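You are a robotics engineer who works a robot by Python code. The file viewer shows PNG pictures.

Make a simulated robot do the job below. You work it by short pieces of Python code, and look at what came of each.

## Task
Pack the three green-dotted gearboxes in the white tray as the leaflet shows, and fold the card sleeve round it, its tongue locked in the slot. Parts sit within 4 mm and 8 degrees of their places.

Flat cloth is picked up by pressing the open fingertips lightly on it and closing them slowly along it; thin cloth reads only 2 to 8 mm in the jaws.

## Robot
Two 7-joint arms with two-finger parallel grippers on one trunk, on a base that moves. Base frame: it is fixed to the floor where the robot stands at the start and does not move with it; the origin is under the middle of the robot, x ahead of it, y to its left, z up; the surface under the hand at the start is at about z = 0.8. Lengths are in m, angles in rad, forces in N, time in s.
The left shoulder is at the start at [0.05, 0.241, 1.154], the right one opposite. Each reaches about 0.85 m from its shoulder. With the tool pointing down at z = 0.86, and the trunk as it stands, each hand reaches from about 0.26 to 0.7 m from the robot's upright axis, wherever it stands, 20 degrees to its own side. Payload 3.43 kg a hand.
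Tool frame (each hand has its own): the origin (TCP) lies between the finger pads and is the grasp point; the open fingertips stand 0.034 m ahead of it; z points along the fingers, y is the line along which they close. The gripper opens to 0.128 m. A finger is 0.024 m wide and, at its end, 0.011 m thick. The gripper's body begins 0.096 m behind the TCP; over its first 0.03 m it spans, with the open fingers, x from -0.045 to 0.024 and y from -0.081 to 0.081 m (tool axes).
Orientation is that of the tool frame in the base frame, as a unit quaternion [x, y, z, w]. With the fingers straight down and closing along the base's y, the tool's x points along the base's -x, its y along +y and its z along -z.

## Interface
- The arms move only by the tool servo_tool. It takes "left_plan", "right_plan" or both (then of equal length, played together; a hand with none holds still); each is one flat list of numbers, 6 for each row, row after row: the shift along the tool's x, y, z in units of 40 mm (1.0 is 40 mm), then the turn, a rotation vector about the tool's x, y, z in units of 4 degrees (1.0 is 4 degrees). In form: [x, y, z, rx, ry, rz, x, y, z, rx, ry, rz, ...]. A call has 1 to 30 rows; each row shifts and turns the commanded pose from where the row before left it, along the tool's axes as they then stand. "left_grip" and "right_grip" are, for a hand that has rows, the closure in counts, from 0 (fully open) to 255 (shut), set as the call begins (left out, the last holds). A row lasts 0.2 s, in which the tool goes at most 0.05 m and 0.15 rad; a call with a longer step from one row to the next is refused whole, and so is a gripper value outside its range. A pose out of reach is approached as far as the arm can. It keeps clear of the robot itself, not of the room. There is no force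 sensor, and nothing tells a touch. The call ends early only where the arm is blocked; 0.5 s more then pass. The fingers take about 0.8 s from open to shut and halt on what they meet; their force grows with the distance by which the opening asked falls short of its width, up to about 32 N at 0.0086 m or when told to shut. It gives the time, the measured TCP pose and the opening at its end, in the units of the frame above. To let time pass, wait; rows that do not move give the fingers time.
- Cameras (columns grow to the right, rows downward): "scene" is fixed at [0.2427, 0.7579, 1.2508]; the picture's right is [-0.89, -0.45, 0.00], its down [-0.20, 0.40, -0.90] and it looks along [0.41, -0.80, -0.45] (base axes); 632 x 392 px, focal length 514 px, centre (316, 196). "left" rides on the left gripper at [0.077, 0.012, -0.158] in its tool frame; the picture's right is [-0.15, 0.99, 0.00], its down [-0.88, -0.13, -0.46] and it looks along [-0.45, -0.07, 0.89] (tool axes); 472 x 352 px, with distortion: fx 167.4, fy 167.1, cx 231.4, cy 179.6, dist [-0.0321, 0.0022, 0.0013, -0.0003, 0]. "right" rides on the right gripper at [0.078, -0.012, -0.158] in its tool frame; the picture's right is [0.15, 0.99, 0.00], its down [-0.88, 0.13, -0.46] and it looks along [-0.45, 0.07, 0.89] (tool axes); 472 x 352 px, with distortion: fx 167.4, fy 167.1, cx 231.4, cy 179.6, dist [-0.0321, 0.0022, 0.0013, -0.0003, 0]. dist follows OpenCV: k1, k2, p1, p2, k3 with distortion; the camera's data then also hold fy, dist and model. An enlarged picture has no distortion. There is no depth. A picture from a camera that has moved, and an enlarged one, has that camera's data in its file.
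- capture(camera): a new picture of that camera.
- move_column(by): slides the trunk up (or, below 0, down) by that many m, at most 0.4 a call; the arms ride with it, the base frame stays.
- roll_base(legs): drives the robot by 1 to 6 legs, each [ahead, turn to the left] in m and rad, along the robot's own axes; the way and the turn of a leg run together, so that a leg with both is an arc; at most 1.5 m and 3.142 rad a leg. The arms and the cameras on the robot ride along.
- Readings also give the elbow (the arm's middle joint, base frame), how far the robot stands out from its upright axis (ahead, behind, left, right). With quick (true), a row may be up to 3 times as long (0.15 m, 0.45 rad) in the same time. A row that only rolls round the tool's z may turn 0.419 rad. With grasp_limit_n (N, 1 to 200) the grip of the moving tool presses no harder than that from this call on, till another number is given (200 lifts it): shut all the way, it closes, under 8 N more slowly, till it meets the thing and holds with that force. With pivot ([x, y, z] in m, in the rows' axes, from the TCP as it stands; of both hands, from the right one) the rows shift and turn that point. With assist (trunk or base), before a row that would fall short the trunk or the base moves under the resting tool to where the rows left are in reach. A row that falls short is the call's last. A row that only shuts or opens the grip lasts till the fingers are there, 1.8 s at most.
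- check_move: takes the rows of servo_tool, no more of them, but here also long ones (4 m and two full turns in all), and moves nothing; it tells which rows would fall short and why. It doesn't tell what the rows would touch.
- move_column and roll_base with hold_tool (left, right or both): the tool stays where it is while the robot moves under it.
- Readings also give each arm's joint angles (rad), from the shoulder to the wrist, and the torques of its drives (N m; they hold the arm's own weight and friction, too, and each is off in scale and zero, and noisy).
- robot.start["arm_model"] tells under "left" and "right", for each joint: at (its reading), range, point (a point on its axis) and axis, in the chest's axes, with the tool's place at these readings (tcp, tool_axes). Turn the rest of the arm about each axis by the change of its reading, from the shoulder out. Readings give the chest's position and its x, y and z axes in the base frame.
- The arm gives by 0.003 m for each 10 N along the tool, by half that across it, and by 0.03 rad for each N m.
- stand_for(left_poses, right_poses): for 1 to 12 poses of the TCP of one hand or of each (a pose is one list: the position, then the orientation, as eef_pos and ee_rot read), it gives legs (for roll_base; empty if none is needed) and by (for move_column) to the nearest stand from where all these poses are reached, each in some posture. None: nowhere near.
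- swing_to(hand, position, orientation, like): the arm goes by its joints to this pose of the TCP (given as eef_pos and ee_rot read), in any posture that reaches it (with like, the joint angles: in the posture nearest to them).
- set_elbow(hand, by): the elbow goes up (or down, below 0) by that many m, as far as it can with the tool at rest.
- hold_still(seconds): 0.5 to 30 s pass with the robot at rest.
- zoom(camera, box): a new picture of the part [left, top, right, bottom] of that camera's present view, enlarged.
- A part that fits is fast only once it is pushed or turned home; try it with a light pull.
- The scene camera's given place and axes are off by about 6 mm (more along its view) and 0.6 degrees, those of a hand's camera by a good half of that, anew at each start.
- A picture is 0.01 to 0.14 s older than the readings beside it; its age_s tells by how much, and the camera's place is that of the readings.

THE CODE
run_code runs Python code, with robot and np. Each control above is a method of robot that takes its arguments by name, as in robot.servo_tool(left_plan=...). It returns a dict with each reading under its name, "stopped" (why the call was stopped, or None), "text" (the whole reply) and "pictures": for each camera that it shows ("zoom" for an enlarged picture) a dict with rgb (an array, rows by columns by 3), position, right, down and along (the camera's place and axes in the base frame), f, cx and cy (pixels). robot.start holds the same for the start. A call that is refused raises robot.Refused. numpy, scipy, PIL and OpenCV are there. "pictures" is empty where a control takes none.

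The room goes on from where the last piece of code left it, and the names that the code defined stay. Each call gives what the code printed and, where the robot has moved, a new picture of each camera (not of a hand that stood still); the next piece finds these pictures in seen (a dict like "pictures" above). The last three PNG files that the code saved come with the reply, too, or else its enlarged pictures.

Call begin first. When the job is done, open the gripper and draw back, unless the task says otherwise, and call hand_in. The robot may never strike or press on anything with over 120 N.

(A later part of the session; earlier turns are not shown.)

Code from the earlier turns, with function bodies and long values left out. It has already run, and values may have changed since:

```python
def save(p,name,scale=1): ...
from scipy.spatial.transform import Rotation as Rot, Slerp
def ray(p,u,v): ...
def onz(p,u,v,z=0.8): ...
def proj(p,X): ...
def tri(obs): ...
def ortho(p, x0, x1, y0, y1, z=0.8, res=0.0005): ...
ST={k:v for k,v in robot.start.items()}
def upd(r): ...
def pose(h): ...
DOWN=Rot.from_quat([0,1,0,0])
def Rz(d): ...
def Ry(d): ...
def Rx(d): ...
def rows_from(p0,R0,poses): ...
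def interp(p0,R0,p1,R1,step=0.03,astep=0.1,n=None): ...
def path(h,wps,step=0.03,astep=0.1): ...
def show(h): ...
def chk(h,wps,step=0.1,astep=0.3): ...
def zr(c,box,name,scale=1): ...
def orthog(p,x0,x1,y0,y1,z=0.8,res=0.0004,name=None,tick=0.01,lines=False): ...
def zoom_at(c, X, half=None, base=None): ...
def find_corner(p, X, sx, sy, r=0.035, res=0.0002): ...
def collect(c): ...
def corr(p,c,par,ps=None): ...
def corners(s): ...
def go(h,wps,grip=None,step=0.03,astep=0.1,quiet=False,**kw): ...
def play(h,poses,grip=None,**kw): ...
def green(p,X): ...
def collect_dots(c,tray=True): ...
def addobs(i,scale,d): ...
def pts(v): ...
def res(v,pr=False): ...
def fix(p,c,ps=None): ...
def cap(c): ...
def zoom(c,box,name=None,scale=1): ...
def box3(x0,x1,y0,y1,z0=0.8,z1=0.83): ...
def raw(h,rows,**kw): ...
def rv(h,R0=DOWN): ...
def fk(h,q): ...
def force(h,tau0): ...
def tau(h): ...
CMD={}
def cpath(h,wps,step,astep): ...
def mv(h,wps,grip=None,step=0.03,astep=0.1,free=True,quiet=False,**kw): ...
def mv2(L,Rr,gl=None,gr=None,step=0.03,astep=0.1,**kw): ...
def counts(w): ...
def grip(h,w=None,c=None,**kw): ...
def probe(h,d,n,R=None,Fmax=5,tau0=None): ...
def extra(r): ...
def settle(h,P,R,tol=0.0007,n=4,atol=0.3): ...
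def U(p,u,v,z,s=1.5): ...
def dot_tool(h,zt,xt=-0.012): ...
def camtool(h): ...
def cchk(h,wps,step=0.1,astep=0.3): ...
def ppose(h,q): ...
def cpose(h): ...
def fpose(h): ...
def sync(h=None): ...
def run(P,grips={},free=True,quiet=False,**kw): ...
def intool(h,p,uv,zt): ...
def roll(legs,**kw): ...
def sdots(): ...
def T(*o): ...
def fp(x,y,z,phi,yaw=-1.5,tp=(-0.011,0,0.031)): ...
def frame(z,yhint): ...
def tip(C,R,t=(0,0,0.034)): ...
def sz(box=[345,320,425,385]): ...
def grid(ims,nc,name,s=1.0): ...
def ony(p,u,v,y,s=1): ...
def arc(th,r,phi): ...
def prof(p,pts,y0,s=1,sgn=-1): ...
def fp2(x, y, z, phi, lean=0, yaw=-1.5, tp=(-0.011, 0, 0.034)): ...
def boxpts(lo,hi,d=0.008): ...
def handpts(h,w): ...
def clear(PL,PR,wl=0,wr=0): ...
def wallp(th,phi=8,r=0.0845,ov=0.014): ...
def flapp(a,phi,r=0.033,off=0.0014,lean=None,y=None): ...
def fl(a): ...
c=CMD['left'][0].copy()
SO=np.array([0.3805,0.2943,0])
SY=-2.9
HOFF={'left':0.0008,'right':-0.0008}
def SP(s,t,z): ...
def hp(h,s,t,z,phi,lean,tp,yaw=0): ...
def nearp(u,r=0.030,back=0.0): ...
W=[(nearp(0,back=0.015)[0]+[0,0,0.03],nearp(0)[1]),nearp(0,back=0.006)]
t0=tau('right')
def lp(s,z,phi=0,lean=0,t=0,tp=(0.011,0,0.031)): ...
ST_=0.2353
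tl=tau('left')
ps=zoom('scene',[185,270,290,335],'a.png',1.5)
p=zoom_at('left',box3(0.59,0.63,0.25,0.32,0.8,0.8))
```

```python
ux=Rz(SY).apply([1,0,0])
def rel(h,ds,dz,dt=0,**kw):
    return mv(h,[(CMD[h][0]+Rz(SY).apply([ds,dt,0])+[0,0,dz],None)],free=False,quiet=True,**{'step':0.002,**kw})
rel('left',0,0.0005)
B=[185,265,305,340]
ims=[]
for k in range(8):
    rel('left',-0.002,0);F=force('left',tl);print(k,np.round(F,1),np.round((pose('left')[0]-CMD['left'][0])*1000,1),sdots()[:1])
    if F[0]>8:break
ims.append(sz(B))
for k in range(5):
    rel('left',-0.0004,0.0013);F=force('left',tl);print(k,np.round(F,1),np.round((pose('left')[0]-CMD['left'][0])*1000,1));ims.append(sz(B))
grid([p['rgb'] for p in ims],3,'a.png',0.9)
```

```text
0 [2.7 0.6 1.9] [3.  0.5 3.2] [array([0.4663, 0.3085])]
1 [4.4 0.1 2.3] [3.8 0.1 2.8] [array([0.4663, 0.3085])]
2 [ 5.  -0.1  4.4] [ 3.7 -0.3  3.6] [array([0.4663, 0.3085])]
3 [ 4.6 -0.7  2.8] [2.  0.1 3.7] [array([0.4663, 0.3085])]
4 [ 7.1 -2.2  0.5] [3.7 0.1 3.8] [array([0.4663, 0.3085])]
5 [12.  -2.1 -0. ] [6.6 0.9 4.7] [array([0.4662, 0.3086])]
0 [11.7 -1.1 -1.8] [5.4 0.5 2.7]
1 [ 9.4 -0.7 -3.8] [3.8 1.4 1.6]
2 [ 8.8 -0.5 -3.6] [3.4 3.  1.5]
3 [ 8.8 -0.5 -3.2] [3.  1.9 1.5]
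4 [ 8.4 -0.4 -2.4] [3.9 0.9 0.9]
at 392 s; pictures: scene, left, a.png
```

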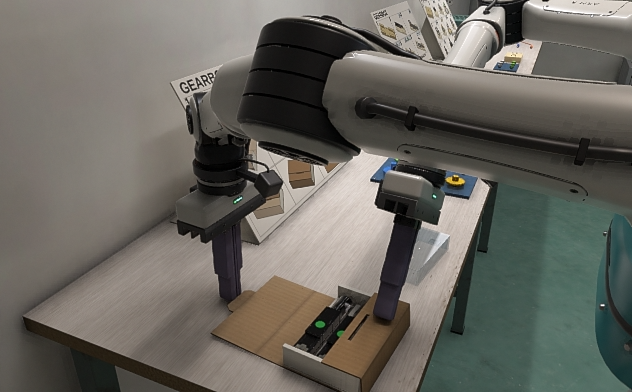

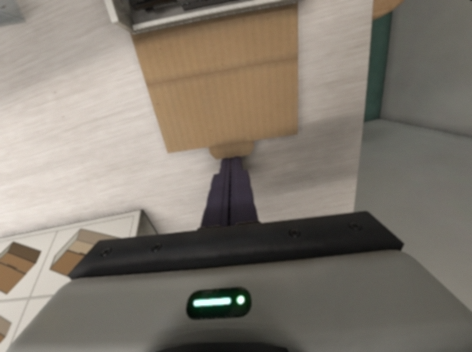

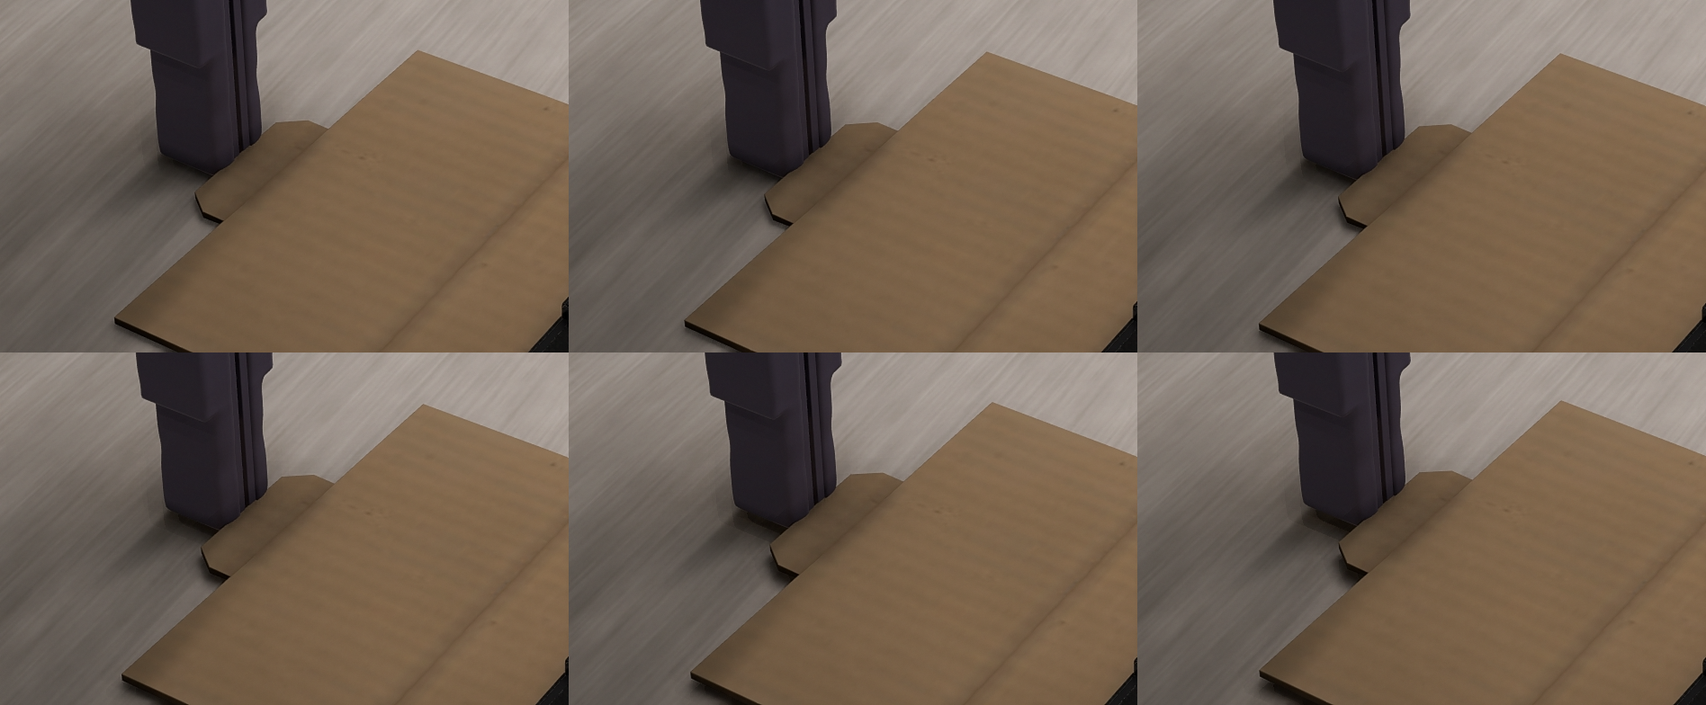

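```python
for k in range(4):
    rel('left',-0.0007,0.0015);F=force('left',tl);print(k,np.round(F,1),np.round((pose('left')[0]-CMD['left'][0])*1000,1),sdots()[:1])
ps=zoom('scene',[195,270,315,372],'a.png',2)
```

```text
0 [ 9.6 -0.1 -2.1] [4.9 0.5 1.8] [array([0.4647, 0.3097])]
1 [ 9.7 -0.1 -2.7] [ 6.1  1.7 -0.6] [array([0.4646, 0.3097])]
2 [10.9  0.5 -1.8] [5.8 1.7 1.1] [array([0.4646, 0.3097])]
3 [11.1  0.5 -3.3] [5.5 2.4 2.1] [array([0.4646, 0.3097])]
at 394 s; pictures: scene, left, a.png
```

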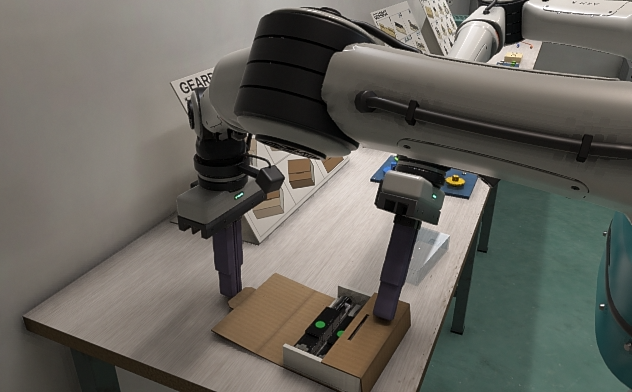

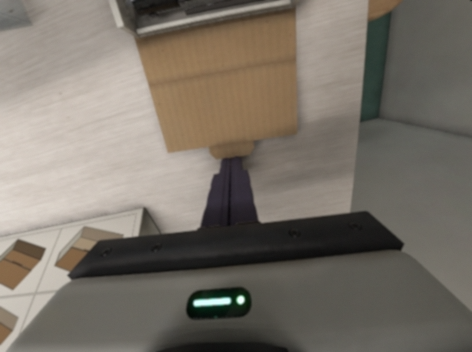

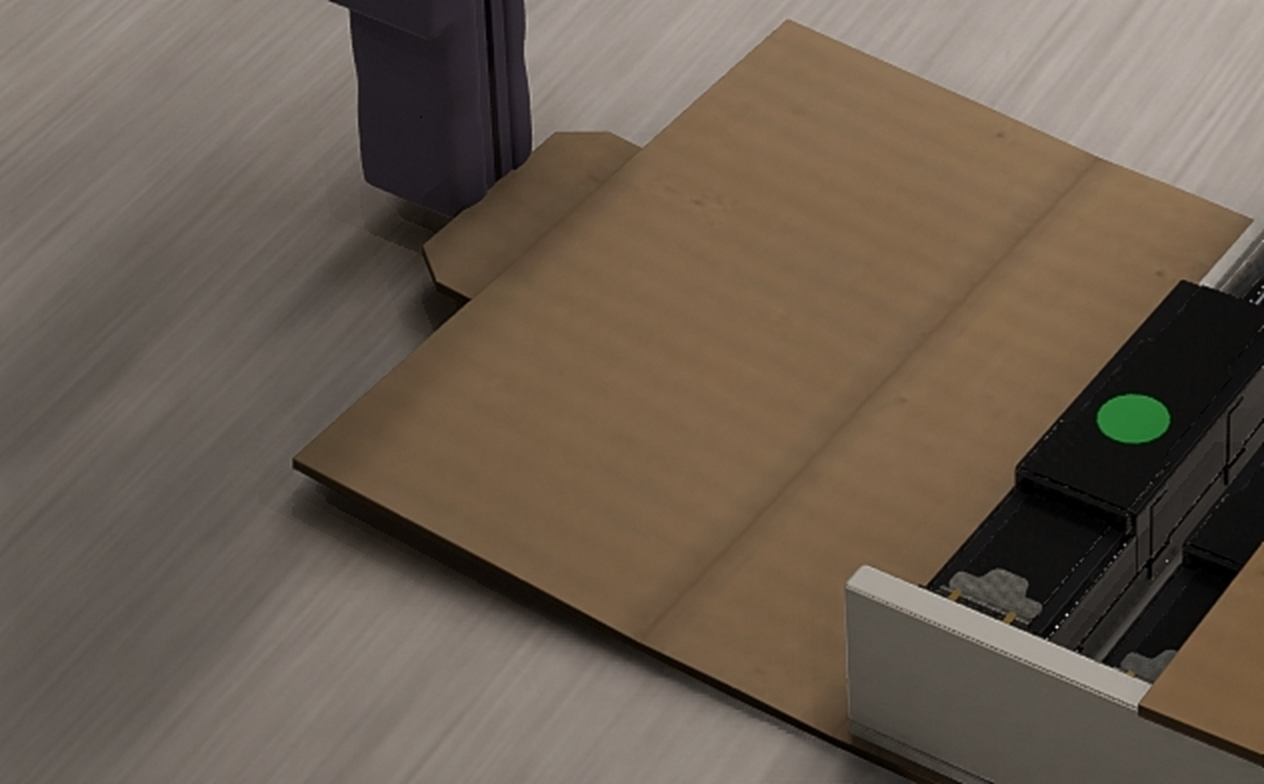

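```python
print(U(ps,850,740,0.8027,2),U(ps,1253,219,0.8027,2))
prof(ps,[(850,738),(643,641),(294,459)],0.365,2,1)
def toS(P,h=None):
    q=Rz(SY).inv().apply(np.array(P)-SO);
    if h:q[0]-=HOFF[h]
    return q
tp=(0.011,0,0.031)
cc=toS(CMD['left'][0]+CMD['left'][1].apply(tp),'left');pa,Ra=fpose('left');aa=toS(pa+Ra.apply(tp),'left');print(cc,aa)
C3=np.array([0.108,0.8013])
def farp(th,r,lean=0): return lp(C3[0]+r*np.cos(np.radians(th)),C3[1]-0.002+r*np.sin(np.radians(th)),0,lean,t=cc[1])
PR=fpose('right')
print([clear(farp(t,0.121),PR) for t in(40,60,80,90,100)])
cchk('left',[farp(t,0.121) for t in(10,30,50,70,90,100)])
print(np.hypot(cc[0]-C3[0],cc[2]-C3[1]+0.002),np.degrees(np.arctan2(cc[2]-C3[1]+0.002,cc[0]-C3[0])))
```

```text
[0.4854 0.3676 0.8027] [0.4847 0.2185 0.8027]
[(np.float64(0.487), np.float64(0.8001)), (np.float64(0.5257), np.float64(0.8038)), (np.float64(0.5945), np.float64(0.8145))]
[(0.0388, 5.4), (0.0696, 8.9)]
[0.2245 0.     0.812 ] [0.2308 0.0019 0.8139]
[0.054, 0.049, 0.051, 0.03, 0.009]
every row is in reach
0.11719018730252105 6.22141061667202
at 394 s; pictures: scene
```

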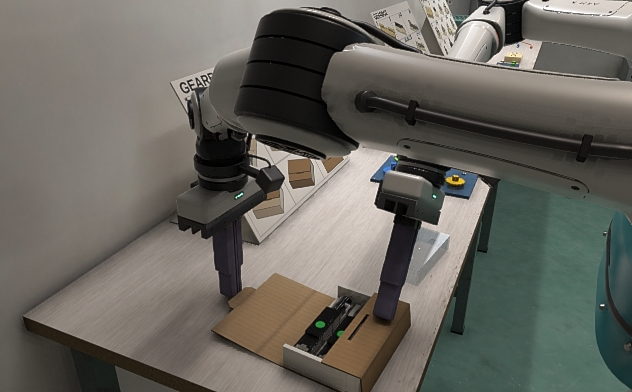

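```python
ims=[];B=[195,235,425,385]
for seq in([(8,0.118),(10,0.1186),(13,0.119),(16,0.1192),(20,0.1192)],[(t,0.1192) for t in(24,28,32,36)],[(t,0.1192) for t in(40,44,48,52,56)]):
    mv('left',[farp(t,r) for t,r in seq],step=0.003,free=False,quiet=True);print(seq[-1],np.round(force('left',tl),1),np.round((pose('left')[0]-CMD['left'][0])*1000,1),sdots()[:1]);ims.append(sz(B))
grid([p['rgb'] for p in ims],2,'a.png',1)
```

```text
(20, 0.1192) [ 4.   0.5 -2.1] [2.6 0.3 0.5] [array([0.4642, 0.31  ])]
(36, 0.1192) [ 5.3  0.4 -1.5] [1.4 0.  1.9] [array([0.4642, 0.31  ])]
(56, 0.1192) [ 2.8  0.3 -2. ] [0.9 1.  1.8] [array([0.4641, 0.3103])]
at 403 s; pictures: scene, left, a.png
```

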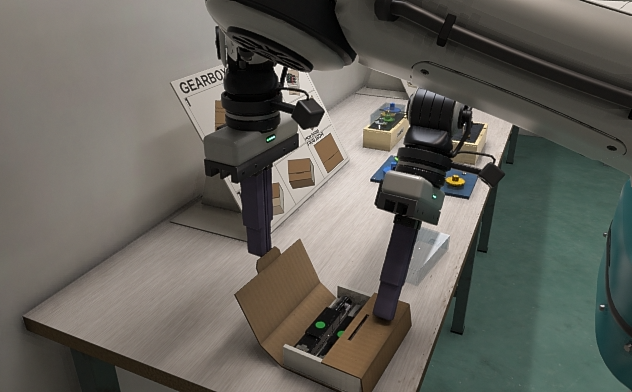

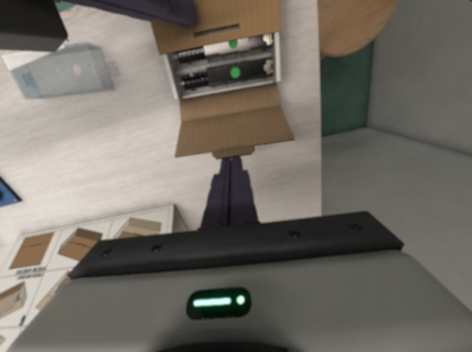

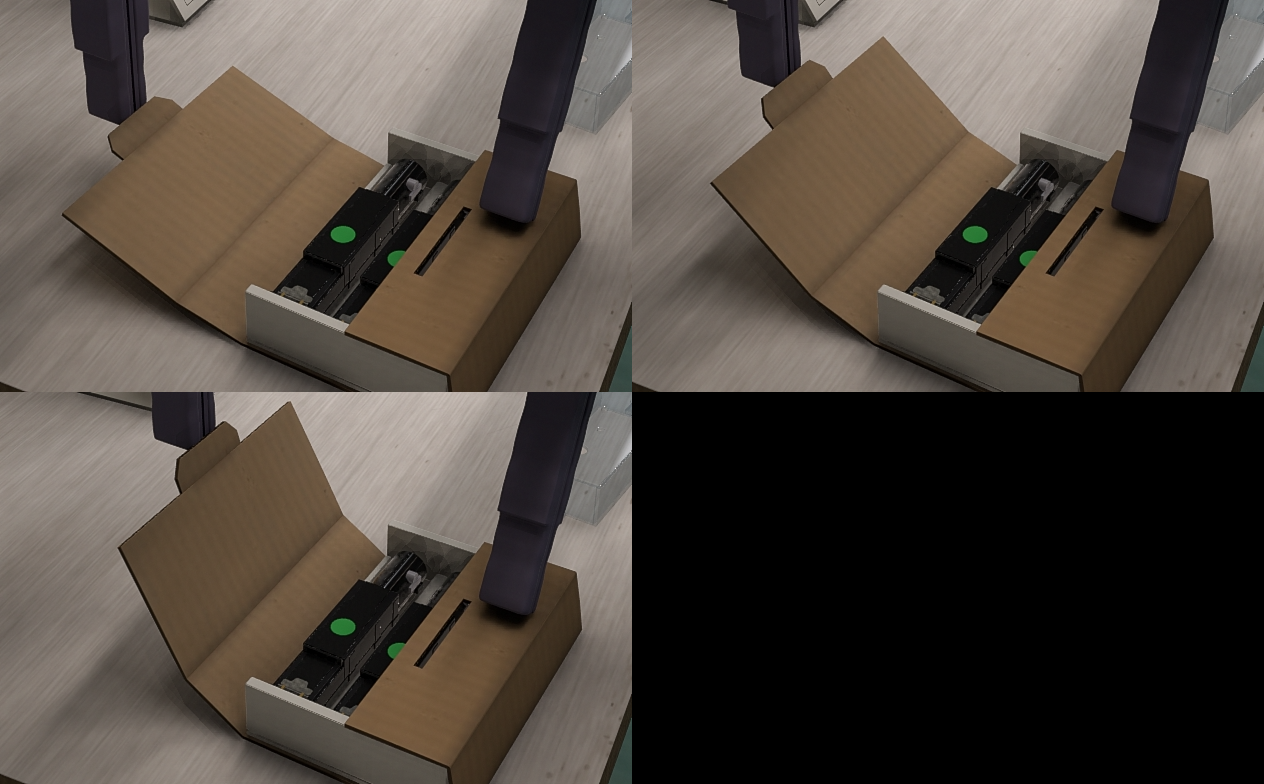

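```python
ims=[]
mv('left',[farp(t,r) for t,r in[(60,0.1195),(64,0.1198),(68,0.120),(72,0.120),(76,0.1198),(79,0.119)]],step=0.003,free=False,quiet=True);print(np.round(force('left',tl),1));B=[195,215,425,385];ims.append(sz(B))
s0=C3[0]+0.119*np.cos(np.radians(79));z0=C3[1]-0.002+0.119*np.sin(np.radians(79))
W=[lp(s0+0.0005,z0-0.012,0,4,cc[1]),lp(s0+0.001,z0-0.03,0,10,cc[1]),lp(s0+0.001,z0-0.05,0,18,cc[1])]
mv('left',W,step=0.003,astep=0.03,free=False,quiet=True);print(np.round(force('left',tl),1));ims.append(sz(B))
print([clear(lp(s,z0-0.05,0,20,cc[1]),PR) for s in(0.12,0.11,0.10,0.09)])
grid([p['rgb'] for p in ims],2,'a.png',1.3)
```

```text
[ 1.6  0.3 -1.7]
[ 1.4  1.9 -2.2]
[0.042, 0.032, 0.022, 0.012]
at 412 s; pictures: scene, left, a.png
```

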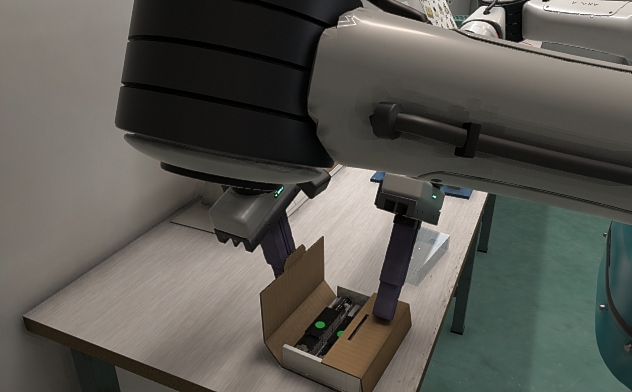

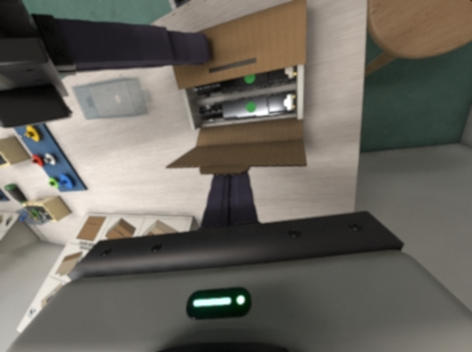

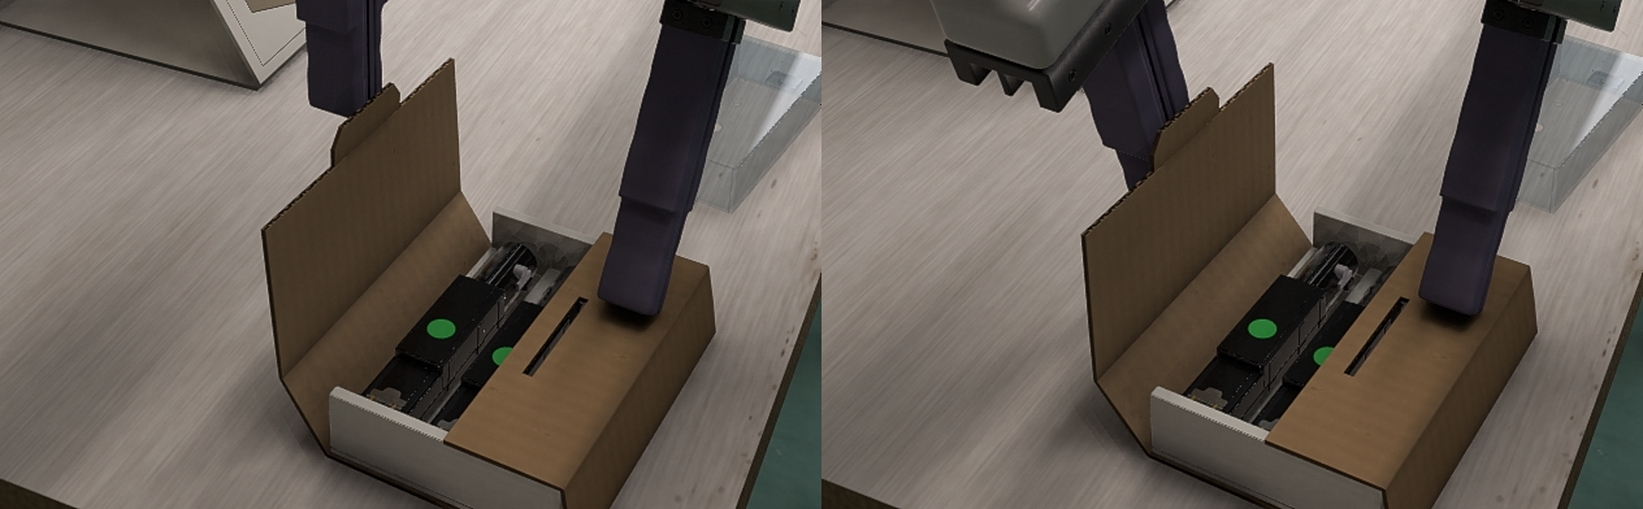

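```python
ps=zoom('scene',[250,310,375,392],'a.png',2)
p=zoom_at('left',box3(0.37,0.52,0.21,0.38,0.8,0.84));orthog(p,0.36,0.54,0.19,0.40,z=0.8327,res=0.00022,name='b.png',tick=0.005);print(p['position'])
```

```text
[0.4547 0.3577 1.0445]
at 412 s; pictures: a.png, b.png
```

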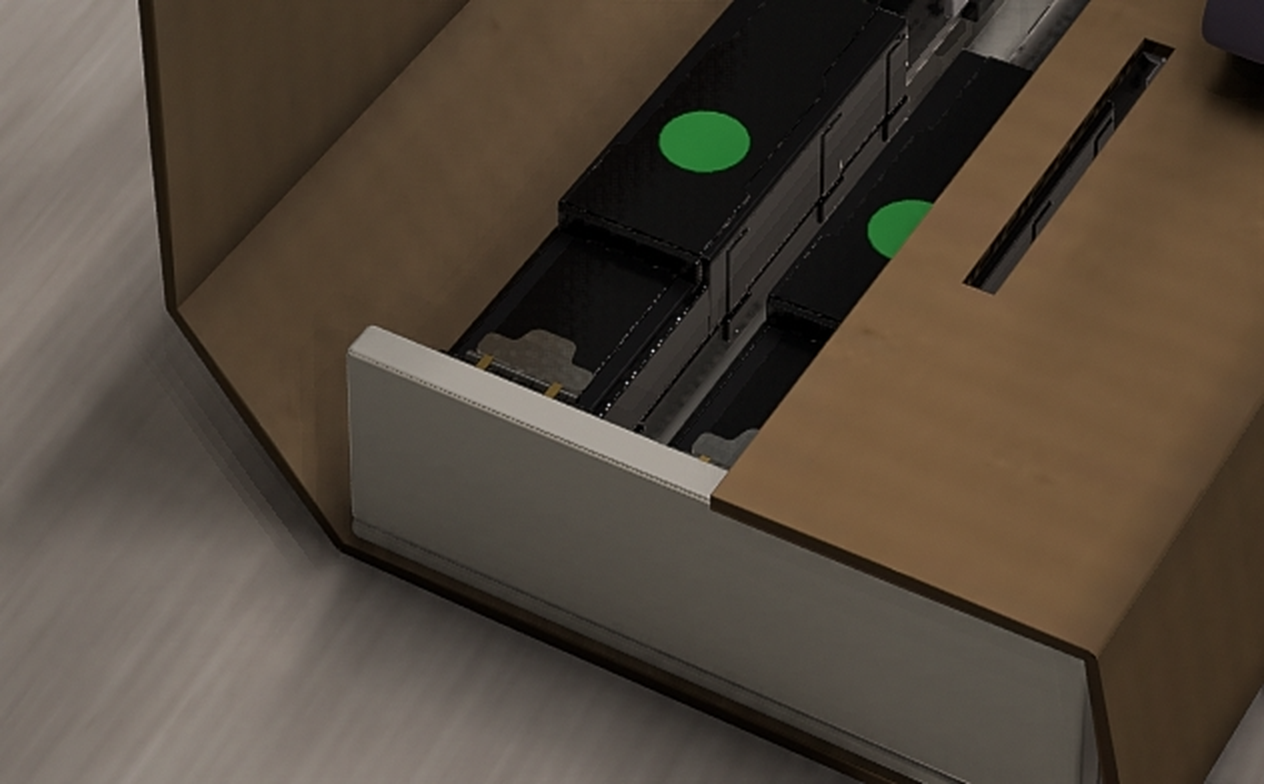

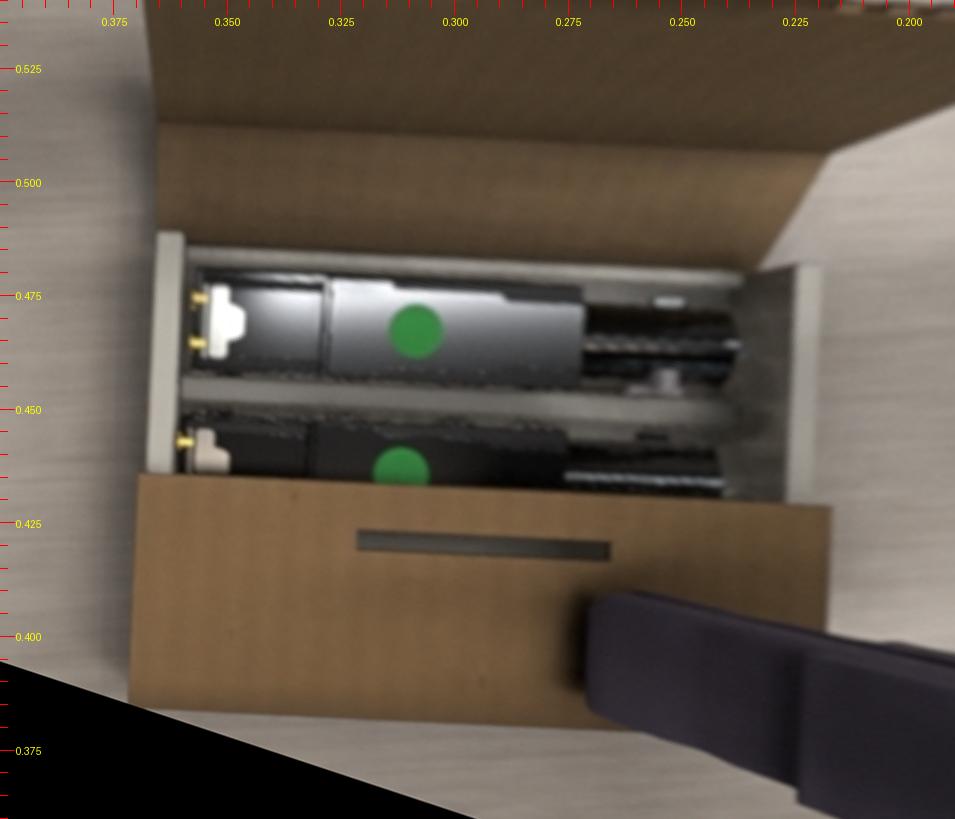

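```python
for n,a in dict(c3bot=(341,551,0.8),c3top=(345,543,0.8027),edge2=(850,781,0.8),trayFb=(353,531,0.8027),trayFt=(347,351,0.8327),trayNt=(1085,668,0.8327),flapE=(711,497,0.8365),c1=(1096,655,0.8365),c4=(172,308,0.829)).items():print(n,U(ps,*a,2))
prof(ps,[(343,547),(171,310),(146,0)],0.3665,2,1)
prof(ps,[(1110,781),(1092,659),(711,501)],0.370,2,1)
print(force('right',t0),(pose('right')[0]-CMD['right'][0])*1000)
```

```text
c3bot [0.4871 0.3679 0.8   ]
c3top [0.4859 0.3689 0.8027]
edge2 [0.4137 0.3724 0.8   ]
trayFb [0.4861 0.3666 0.8027]
trayFt [0.4859 0.3668 0.8327]
trayNt [0.3843 0.373  0.8327]
flapE [0.4328 0.372  0.8365]
c1 [0.3827 0.3741 0.8365]
c4 [0.5117 0.3668 0.829 ]
[(np.float64(0.4877), np.float64(0.7992)), (np.float64(0.512), np.float64(0.8283)), (np.float64(0.5132), np.float64(0.8771))]
[(0.038, 50.2), (0.0488, 88.6)]
[(np.float64(0.3816), np.float64(0.8133)), (np.float64(0.3846), np.float64(0.8312)), (np.float64(0.4338), np.float64(0.8337))]
[(0.0181, 80.3), (0.0492, 2.9)]
[ 0.1204  1.7644 11.5511] [0.1024 1.7374 6.1551]
at 412 s; pictures: none, as the robot has not moved
```

```python
c=toS(CMD['left'][0]+CMD['left'][1].apply(tp),'left')
mv('left',[lp(c[0]+0.02,c[2]+0.005,0,18,c[1]),lp(c[0]+0.05,c[2]+0.015,0,12,c[1]),lp(c[0]+0.095,c[2]+0.025,0,5,c[1])],step=0.006,astep=0.05,free=False)
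mv('left',[lp(c[0]+0.095,0.94,0,0,c[1])],step=0.015)
rel('right',-0.001,0.004,0.0005);print(force('right',t0))
rel('right',-0.002,0.002);print(force('right',t0))
rel('right',-0.002,0.0);print(force('right',t0))
mv('left',[lp(0.125,0.95,0,0,c[1])],grip=0,step=0.015);grip('left',c=0)
ps=zoom('scene',[205,240,425,392],'a.png',2)
p=zoom_at('left',box3(0.37,0.58,0.21,0.38,0.8,0.84));orthog(p,0.36,0.58,0.19,0.40,z=0.8327,res=0.00025,name='b.png',tick=0.005);print(p['position'])
```

```text
left at [0.6191 0.2837 0.9233] err eef [-0.1 -0.9  1.6] cam [ 0.5 -1.4  1.1] deg [-0.3 -0.1 -0.1] grip 0.0001 t 416.2
left at [0.621  0.2819 0.9725] err eef [2.3 0.7 1.5] cam [ 2.3 -0.9  1.6] deg [ 0.  -0.  -0.1] grip 0.0001 t 418.1
[2.0375 2.1541 3.5539]
[1.4176 2.6376 3.1101]
[1.6788 2.9726 2.539 ]
left at [0.5178 0.2884 0.9822] err eef [-0.4  0.8  1.1] cam [1.3 1.2 1.2] deg [-0.3 -0.1 -0.1] grip 0.1279 t 422.5
left grip 0.1279 None
[0.4442 0.3055 1.138 ]
at 423 s; pictures: scene, right, left, a.png, b.png
```

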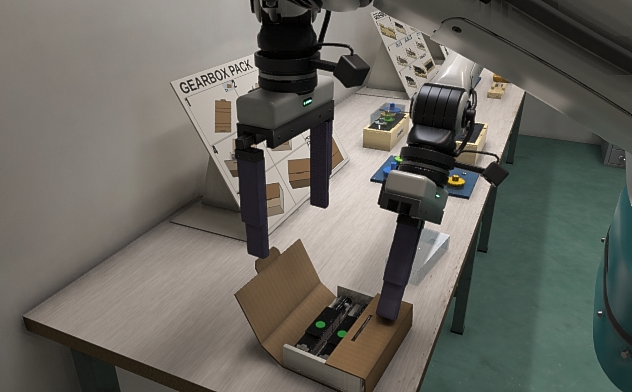

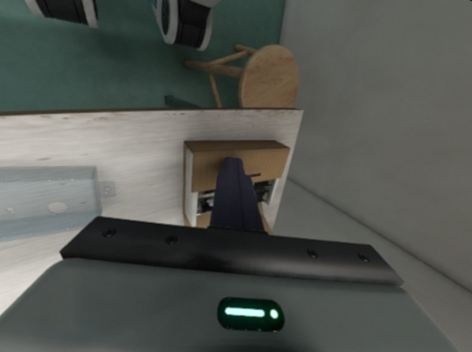

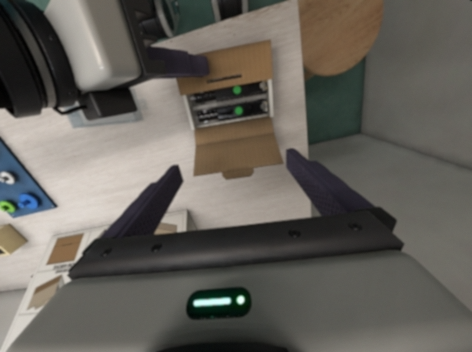

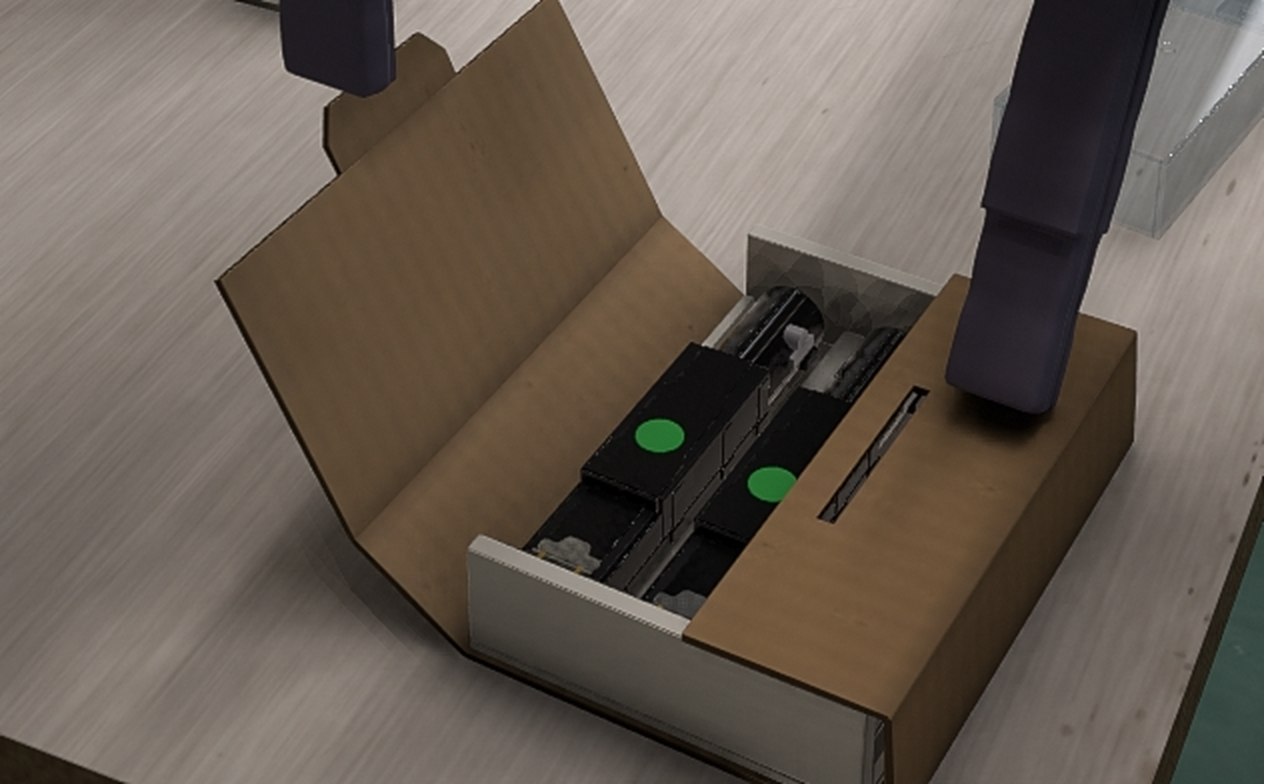

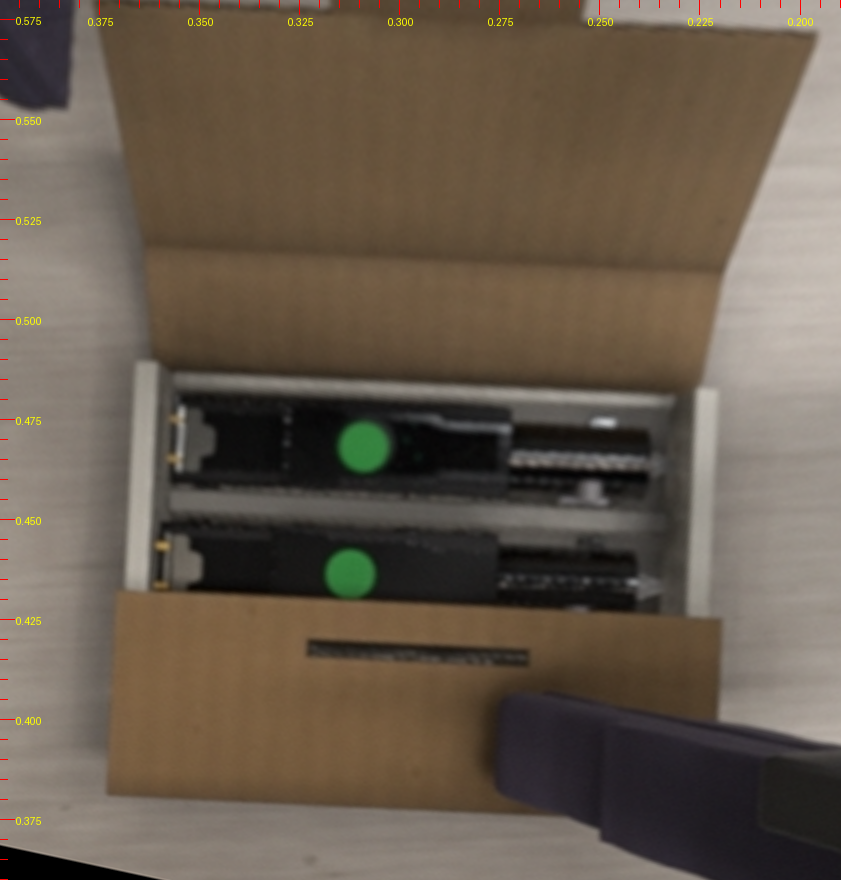

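```python
prof(ps,[(466,655),(357,543),(218,283)],0.3665,2,1)
SY=-2.7;SO=np.array([0.4863-0.0008,0.2933,0])-Rz(SY).apply([0.109,0,0]);print(SO)
PR=fpose('right')
for ph in(0,-8,-15,-20):
    print(ph,[clear(lp(s,z,ph,0,0,(0.011,0,0.029)),PR,0.128) for s,z in((0.113,0.86),(0.113,0.829),(0.105,0.829))])
```

```text
[(np.float64(0.487), np.float64(0.7999)), (np.float64(0.5161), np.float64(0.8222)), (np.float64(0.5507), np.float64(0.8861))]
[(0.0367, 37.4), (0.0726, 61.6)]
[0.3766 0.2984 0.    ]
0 [0.028, 0.012, 0.012]
-8 [0.032, 0.016, 0.016]
-15 [0.037, 0.022, 0.021]
-20 [0.043, 0.029, 0.025]
at 423 s; pictures: none, as the robot has not moved
```

```python
tpc=(0.011,0,0.034)
mv('left',[lp(0.114,0.88,-4,0,0,tpc),lp(0.114,0.84,-4,0,0,tpc)],step=0.012)
tl=tau('left')
mv('left',[lp(0.1135,0.8275,-4,0,0,tpc)],step=0.003,free=False);print(force('left',tl))
ps=zoom('scene',[240,310,365,388],'a.png',1.5);print(sdots())
for k in range(7):
    rel('left',-0.001,0);d=sdots();print(k,np.round(force('left',tl),1),d)
    if d[0][0]<0.4641-0.0025:break
ps=zoom('scene',[250,310,375,392],'b.png',2)
```

```text
left at [0.5033 0.292  0.8732] err eef [-1.6 -0.5 -0.1] cam [-1.1 -0.3  0.1] deg [ 0.  -0.3  0.1] grip 0.1279 t 425.2
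left at [0.5033 0.2933 0.8616] err eef [-0.8  1.6 -0.1] cam [-0.8  0.5  1.6] deg [-0.  -0.4  0.1] grip 0.1279 t 426.4
[-0.0292 -0.0462  0.3788]
[array([0.4643, 0.3094]), array([0.4333, 0.313 ])]
0 [ 0.3 -0.  -0.3] [array([0.4643, 0.3094]), array([0.4333, 0.313 ])]
1 [ 0.2  0.  -0.2] [array([0.4642, 0.3094]), array([0.4333, 0.313 ])]
2 [ 0.3 -0.4 -0.3] [array([0.4642, 0.3094]), array([0.4333, 0.313 ])]
3 [ 0.6 -0.2 -0.8] [array([0.4642, 0.3094]), array([0.4332, 0.313 ])]
4 [ 0.3 -0.2  0.1] [array([0.4642, 0.3094]), array([0.4332, 0.313 ])]
5 [0.1 0.1 0. ] [array([0.4642, 0.3094]), array([0.4332, 0.313 ])]
6 [ 1.5 -0.1 -1.2] [array([0.4635, 0.3093]), array([0.4329, 0.313 ])]
at 430 s; pictures: scene, left, a.png, b.png
```

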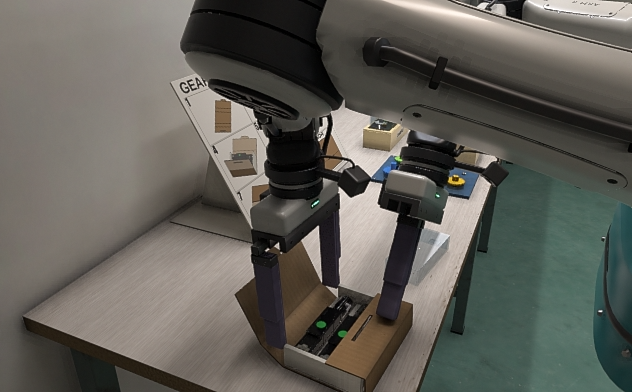

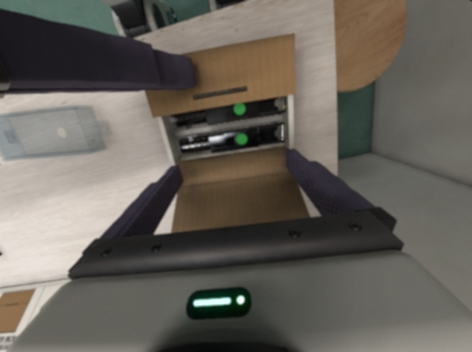

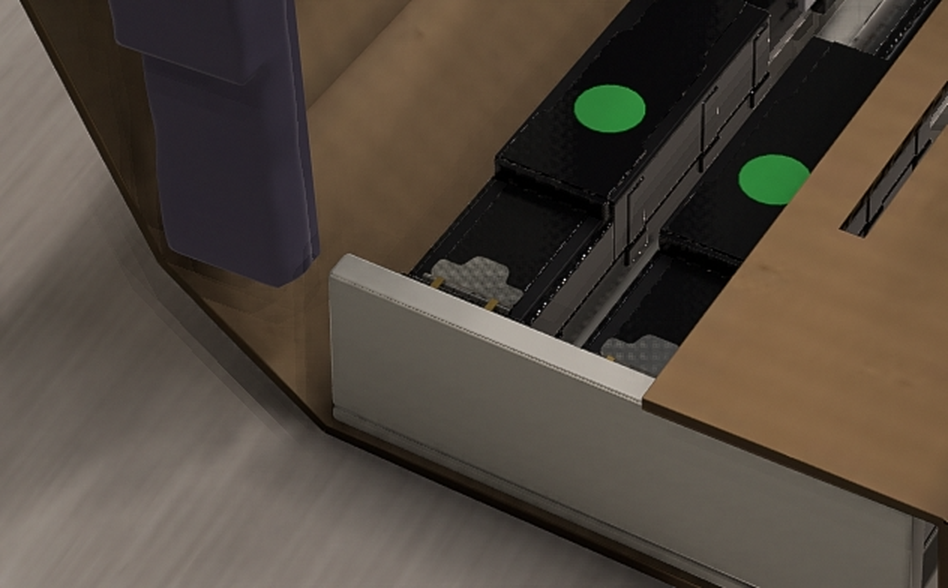

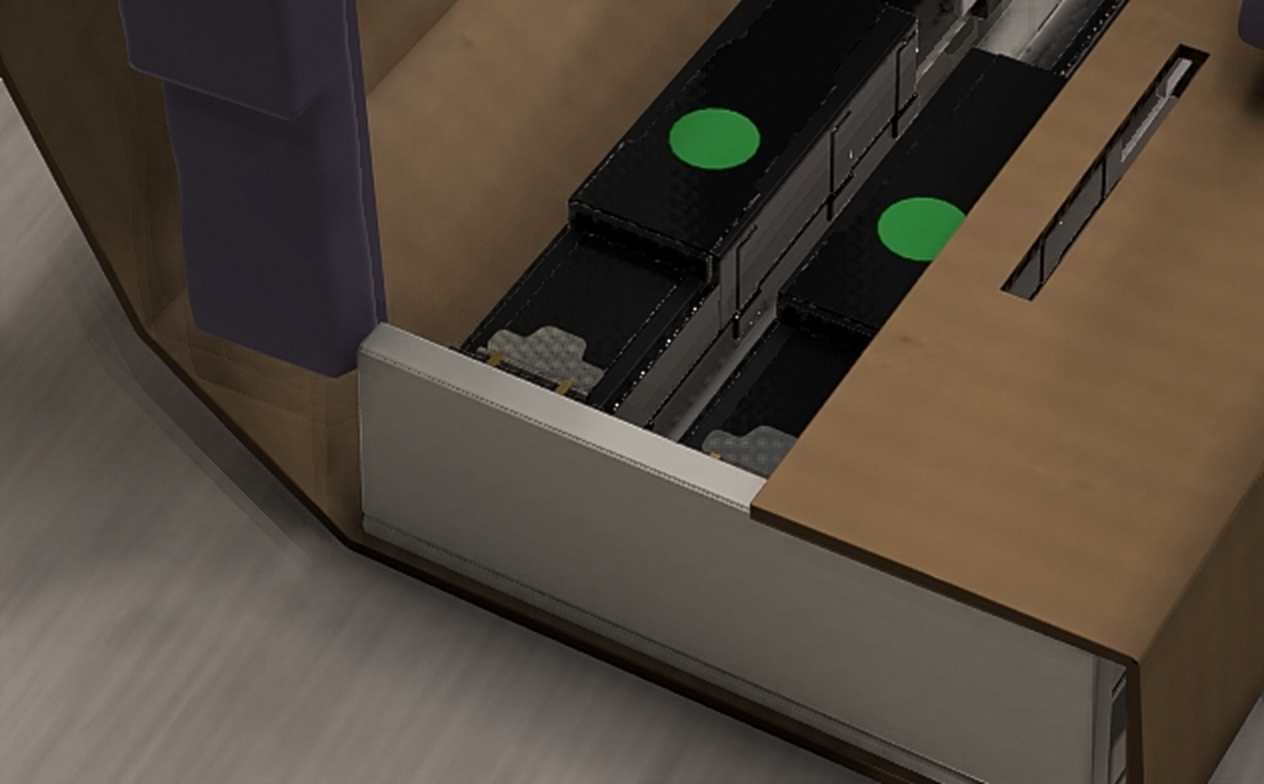

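```python
for k in range(7):
    rel('left',-0.0008,0);d=sdots();print(k,np.round(force('left',tl),1),d)
    if d[0][0]<0.4616:break
rel('left',0.004,0.001)
ps=zoom('scene',[250,310,375,392],'b.png',2)
p=zoom_at('left',box3(0.37,0.52,0.21,0.38,0.8,0.84));orthog(p,0.36,0.54,0.19,0.40,z=0.8027,res=0.00022,name='a.png',tick=0.005);print(p['position'])
```

```text
0 [ 1.  -0.1  0.7] [array([0.4627, 0.3093]), array([0.4324, 0.3131])]
1 [ 0.7 -0.3  0. ] [array([0.4614, 0.3094]), array([0.4318, 0.3133])]
[0.4368 0.306  1.0233]
at 432 s; pictures: scene, b.png, a.png
```

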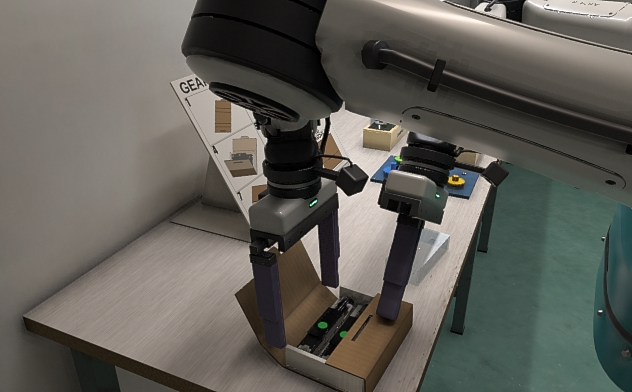

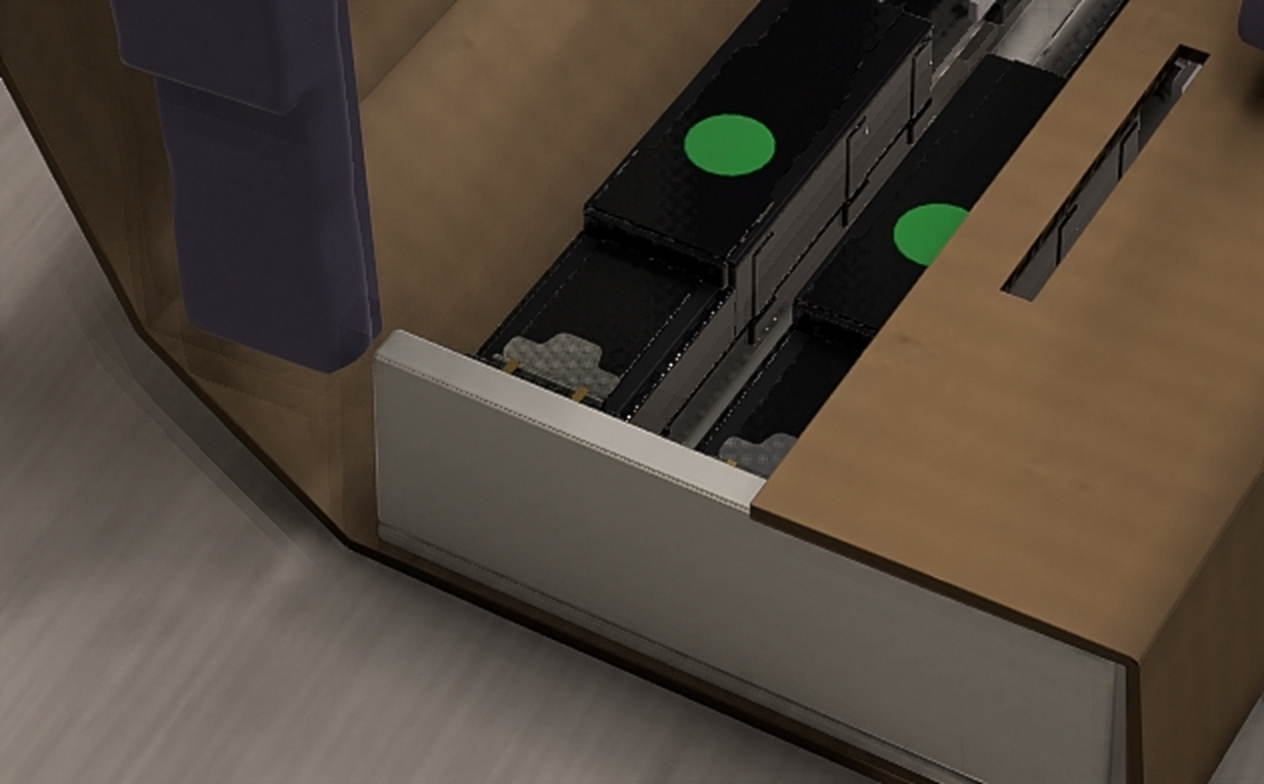

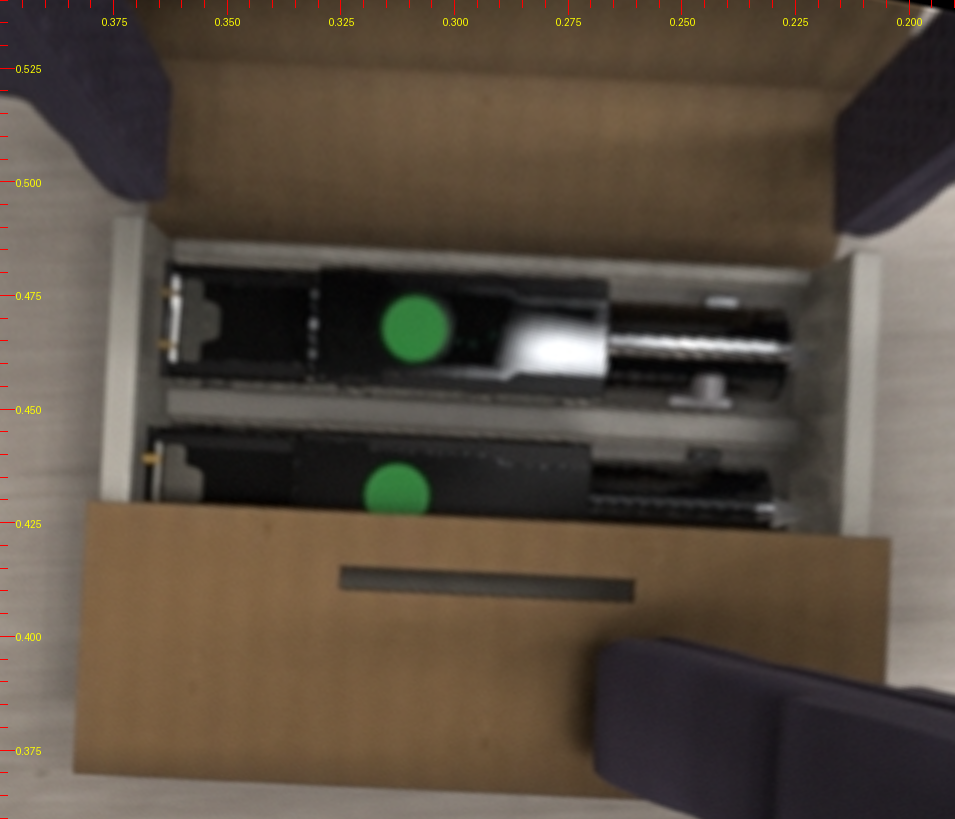

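```python
probe('right',[0,0,-0.0015],6,Fmax=8.5,tau0=t0)
c=toS(CMD['left'][0]+CMD['left'][1].apply(tpc),'left')
mv('left',[lp(c[0],0.87,-4,0,0,tpc),lp(c[0]+0.005,0.93,-4,0,0.01,tpc),lp(0.15,0.95,0,15,0.08,tpc)],step=0.015)
def sidep(s5,z5,al,t=0.022,u=0.020,flip=False,n=0.0):
    a=np.radians(al);ud=np.array([np.cos(a),0,np.sin(a)]);nd=np.array([-np.sin(a),0,np.cos(a)])
    x=-ud if flip else ud;z=np.array([0,-1.,0])
    R=Rz(SY)*Rot.from_matrix(np.array([x,np.cross(z,x),z]).T)
    q=np.array([s5+HOFF['left'],t,z5])+u*ud+n*nd
    return (SP(*q),R)
print(ST['left_joint angles'])
for flip in(False,True):
    W=[sidep(0.173,0.95,180 if not flip else 0,t=0.16,flip=flip),sidep(0.173,0.95,120 if not flip else 30,t=0.16,flip=flip),sidep(0.173,0.886,62,t=0.13,flip=flip),sidep(0.173,0.886,62,flip=flip),sidep(0.12,0.908,90,flip=flip),sidep(0.12,0.908,150,flip=flip),sidep(0.12,0.908,205,flip=flip)]
    cchk('left',W,step=0.2,astep=0.5)
    print([clear(w,fpose('right'),0.003) for w in W])
```

```text
cmd [0.3915 0.2511 0.8671] err [-0.1  0.4  3.2] F [1.2 1.7 4.8]
cmd [0.3915 0.2511 0.8656] err [-0.1  0.3  4.5] F [0.4 2.9 6.5]
cmd [0.3915 0.2511 0.8641] err [1.  1.3 5.4] F [-0.   1.5 10.6]
left at [0.544  0.3805 0.9844] err eef [1.7 0.5 0.8] cam [1.6 1.3 2. ] deg [-0.1 -0.  -0.1] grip 0.1279 t 436.3
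[2.002, 0.688, -2.005, 1.552, -1.03, 1.264, -2.457]
left hand would fall short: row 16 (row 16: joint 7 at its end (1 is at the shoulder); short by 0.006 m and 0.349 rad; another posture of the arm reaches the last pose; with assist the robot looks for a place from which the rows are in reach)
[0.171, 0.173, 0.181, 0.134, 0.069, 0.066, 0.064]
left hand would fall short: row 3, 4, 5, 6, 7, 8, 9, 10, 11, 12, 13 (row 3: joint 6, 7 at its end (1 is at the shoulder); short by 0.01 m and 0.122 rad; another posture of the arm reaches the last pose; with assist the robot looks for a place from which the rows are in reach)
[0.193, 0.188, 0.181, 0.134, 0.069, 0.066, 0.064]
at 436 s; pictures: scene, left
```

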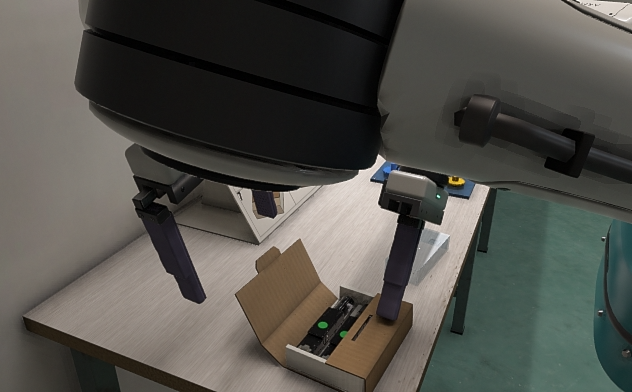

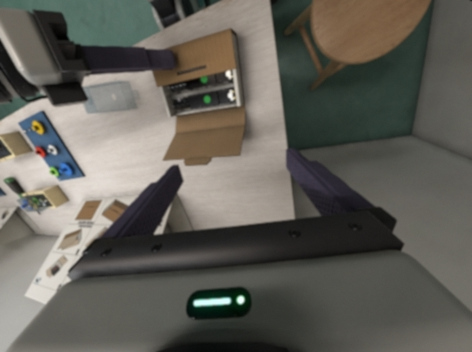

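```python
W=[sidep(0.173,0.96,170,t=0.16),sidep(0.173,0.94,120,t=0.16),sidep(0.173,0.886,62,t=0.135)]
mv('left',W,grip=counts(0.022),step=0.025,astep=0.1)
print(ST['left_joint angles'],ST['left_elbow'])
p=zoom_at('left',[SP(s,t,z) for s in(0.13,0.21) for t in(-0.03,0.075) for z in(0.86,0.92)]);save(p,'a.png',2);print(p['position'])
ps=zoom('scene',[205,225,345,330],'b.png',2)
```

```text
left at [0.5663 0.4249 0.9038] err eef [-0.5 -0.9 -1.5] cam [0.7 0.9 1. ] deg [-0.   0.3 -0.1] grip 0.0226 t 443.9
[0.876, 0.675, -0.937, 0.75, -0.489, 1.635, -1.358] [0.2919, 0.6358, 0.9936]
[0.5993 0.5804 0.9757]
at 444 s; pictures: scene, left, a.png, b.png
```

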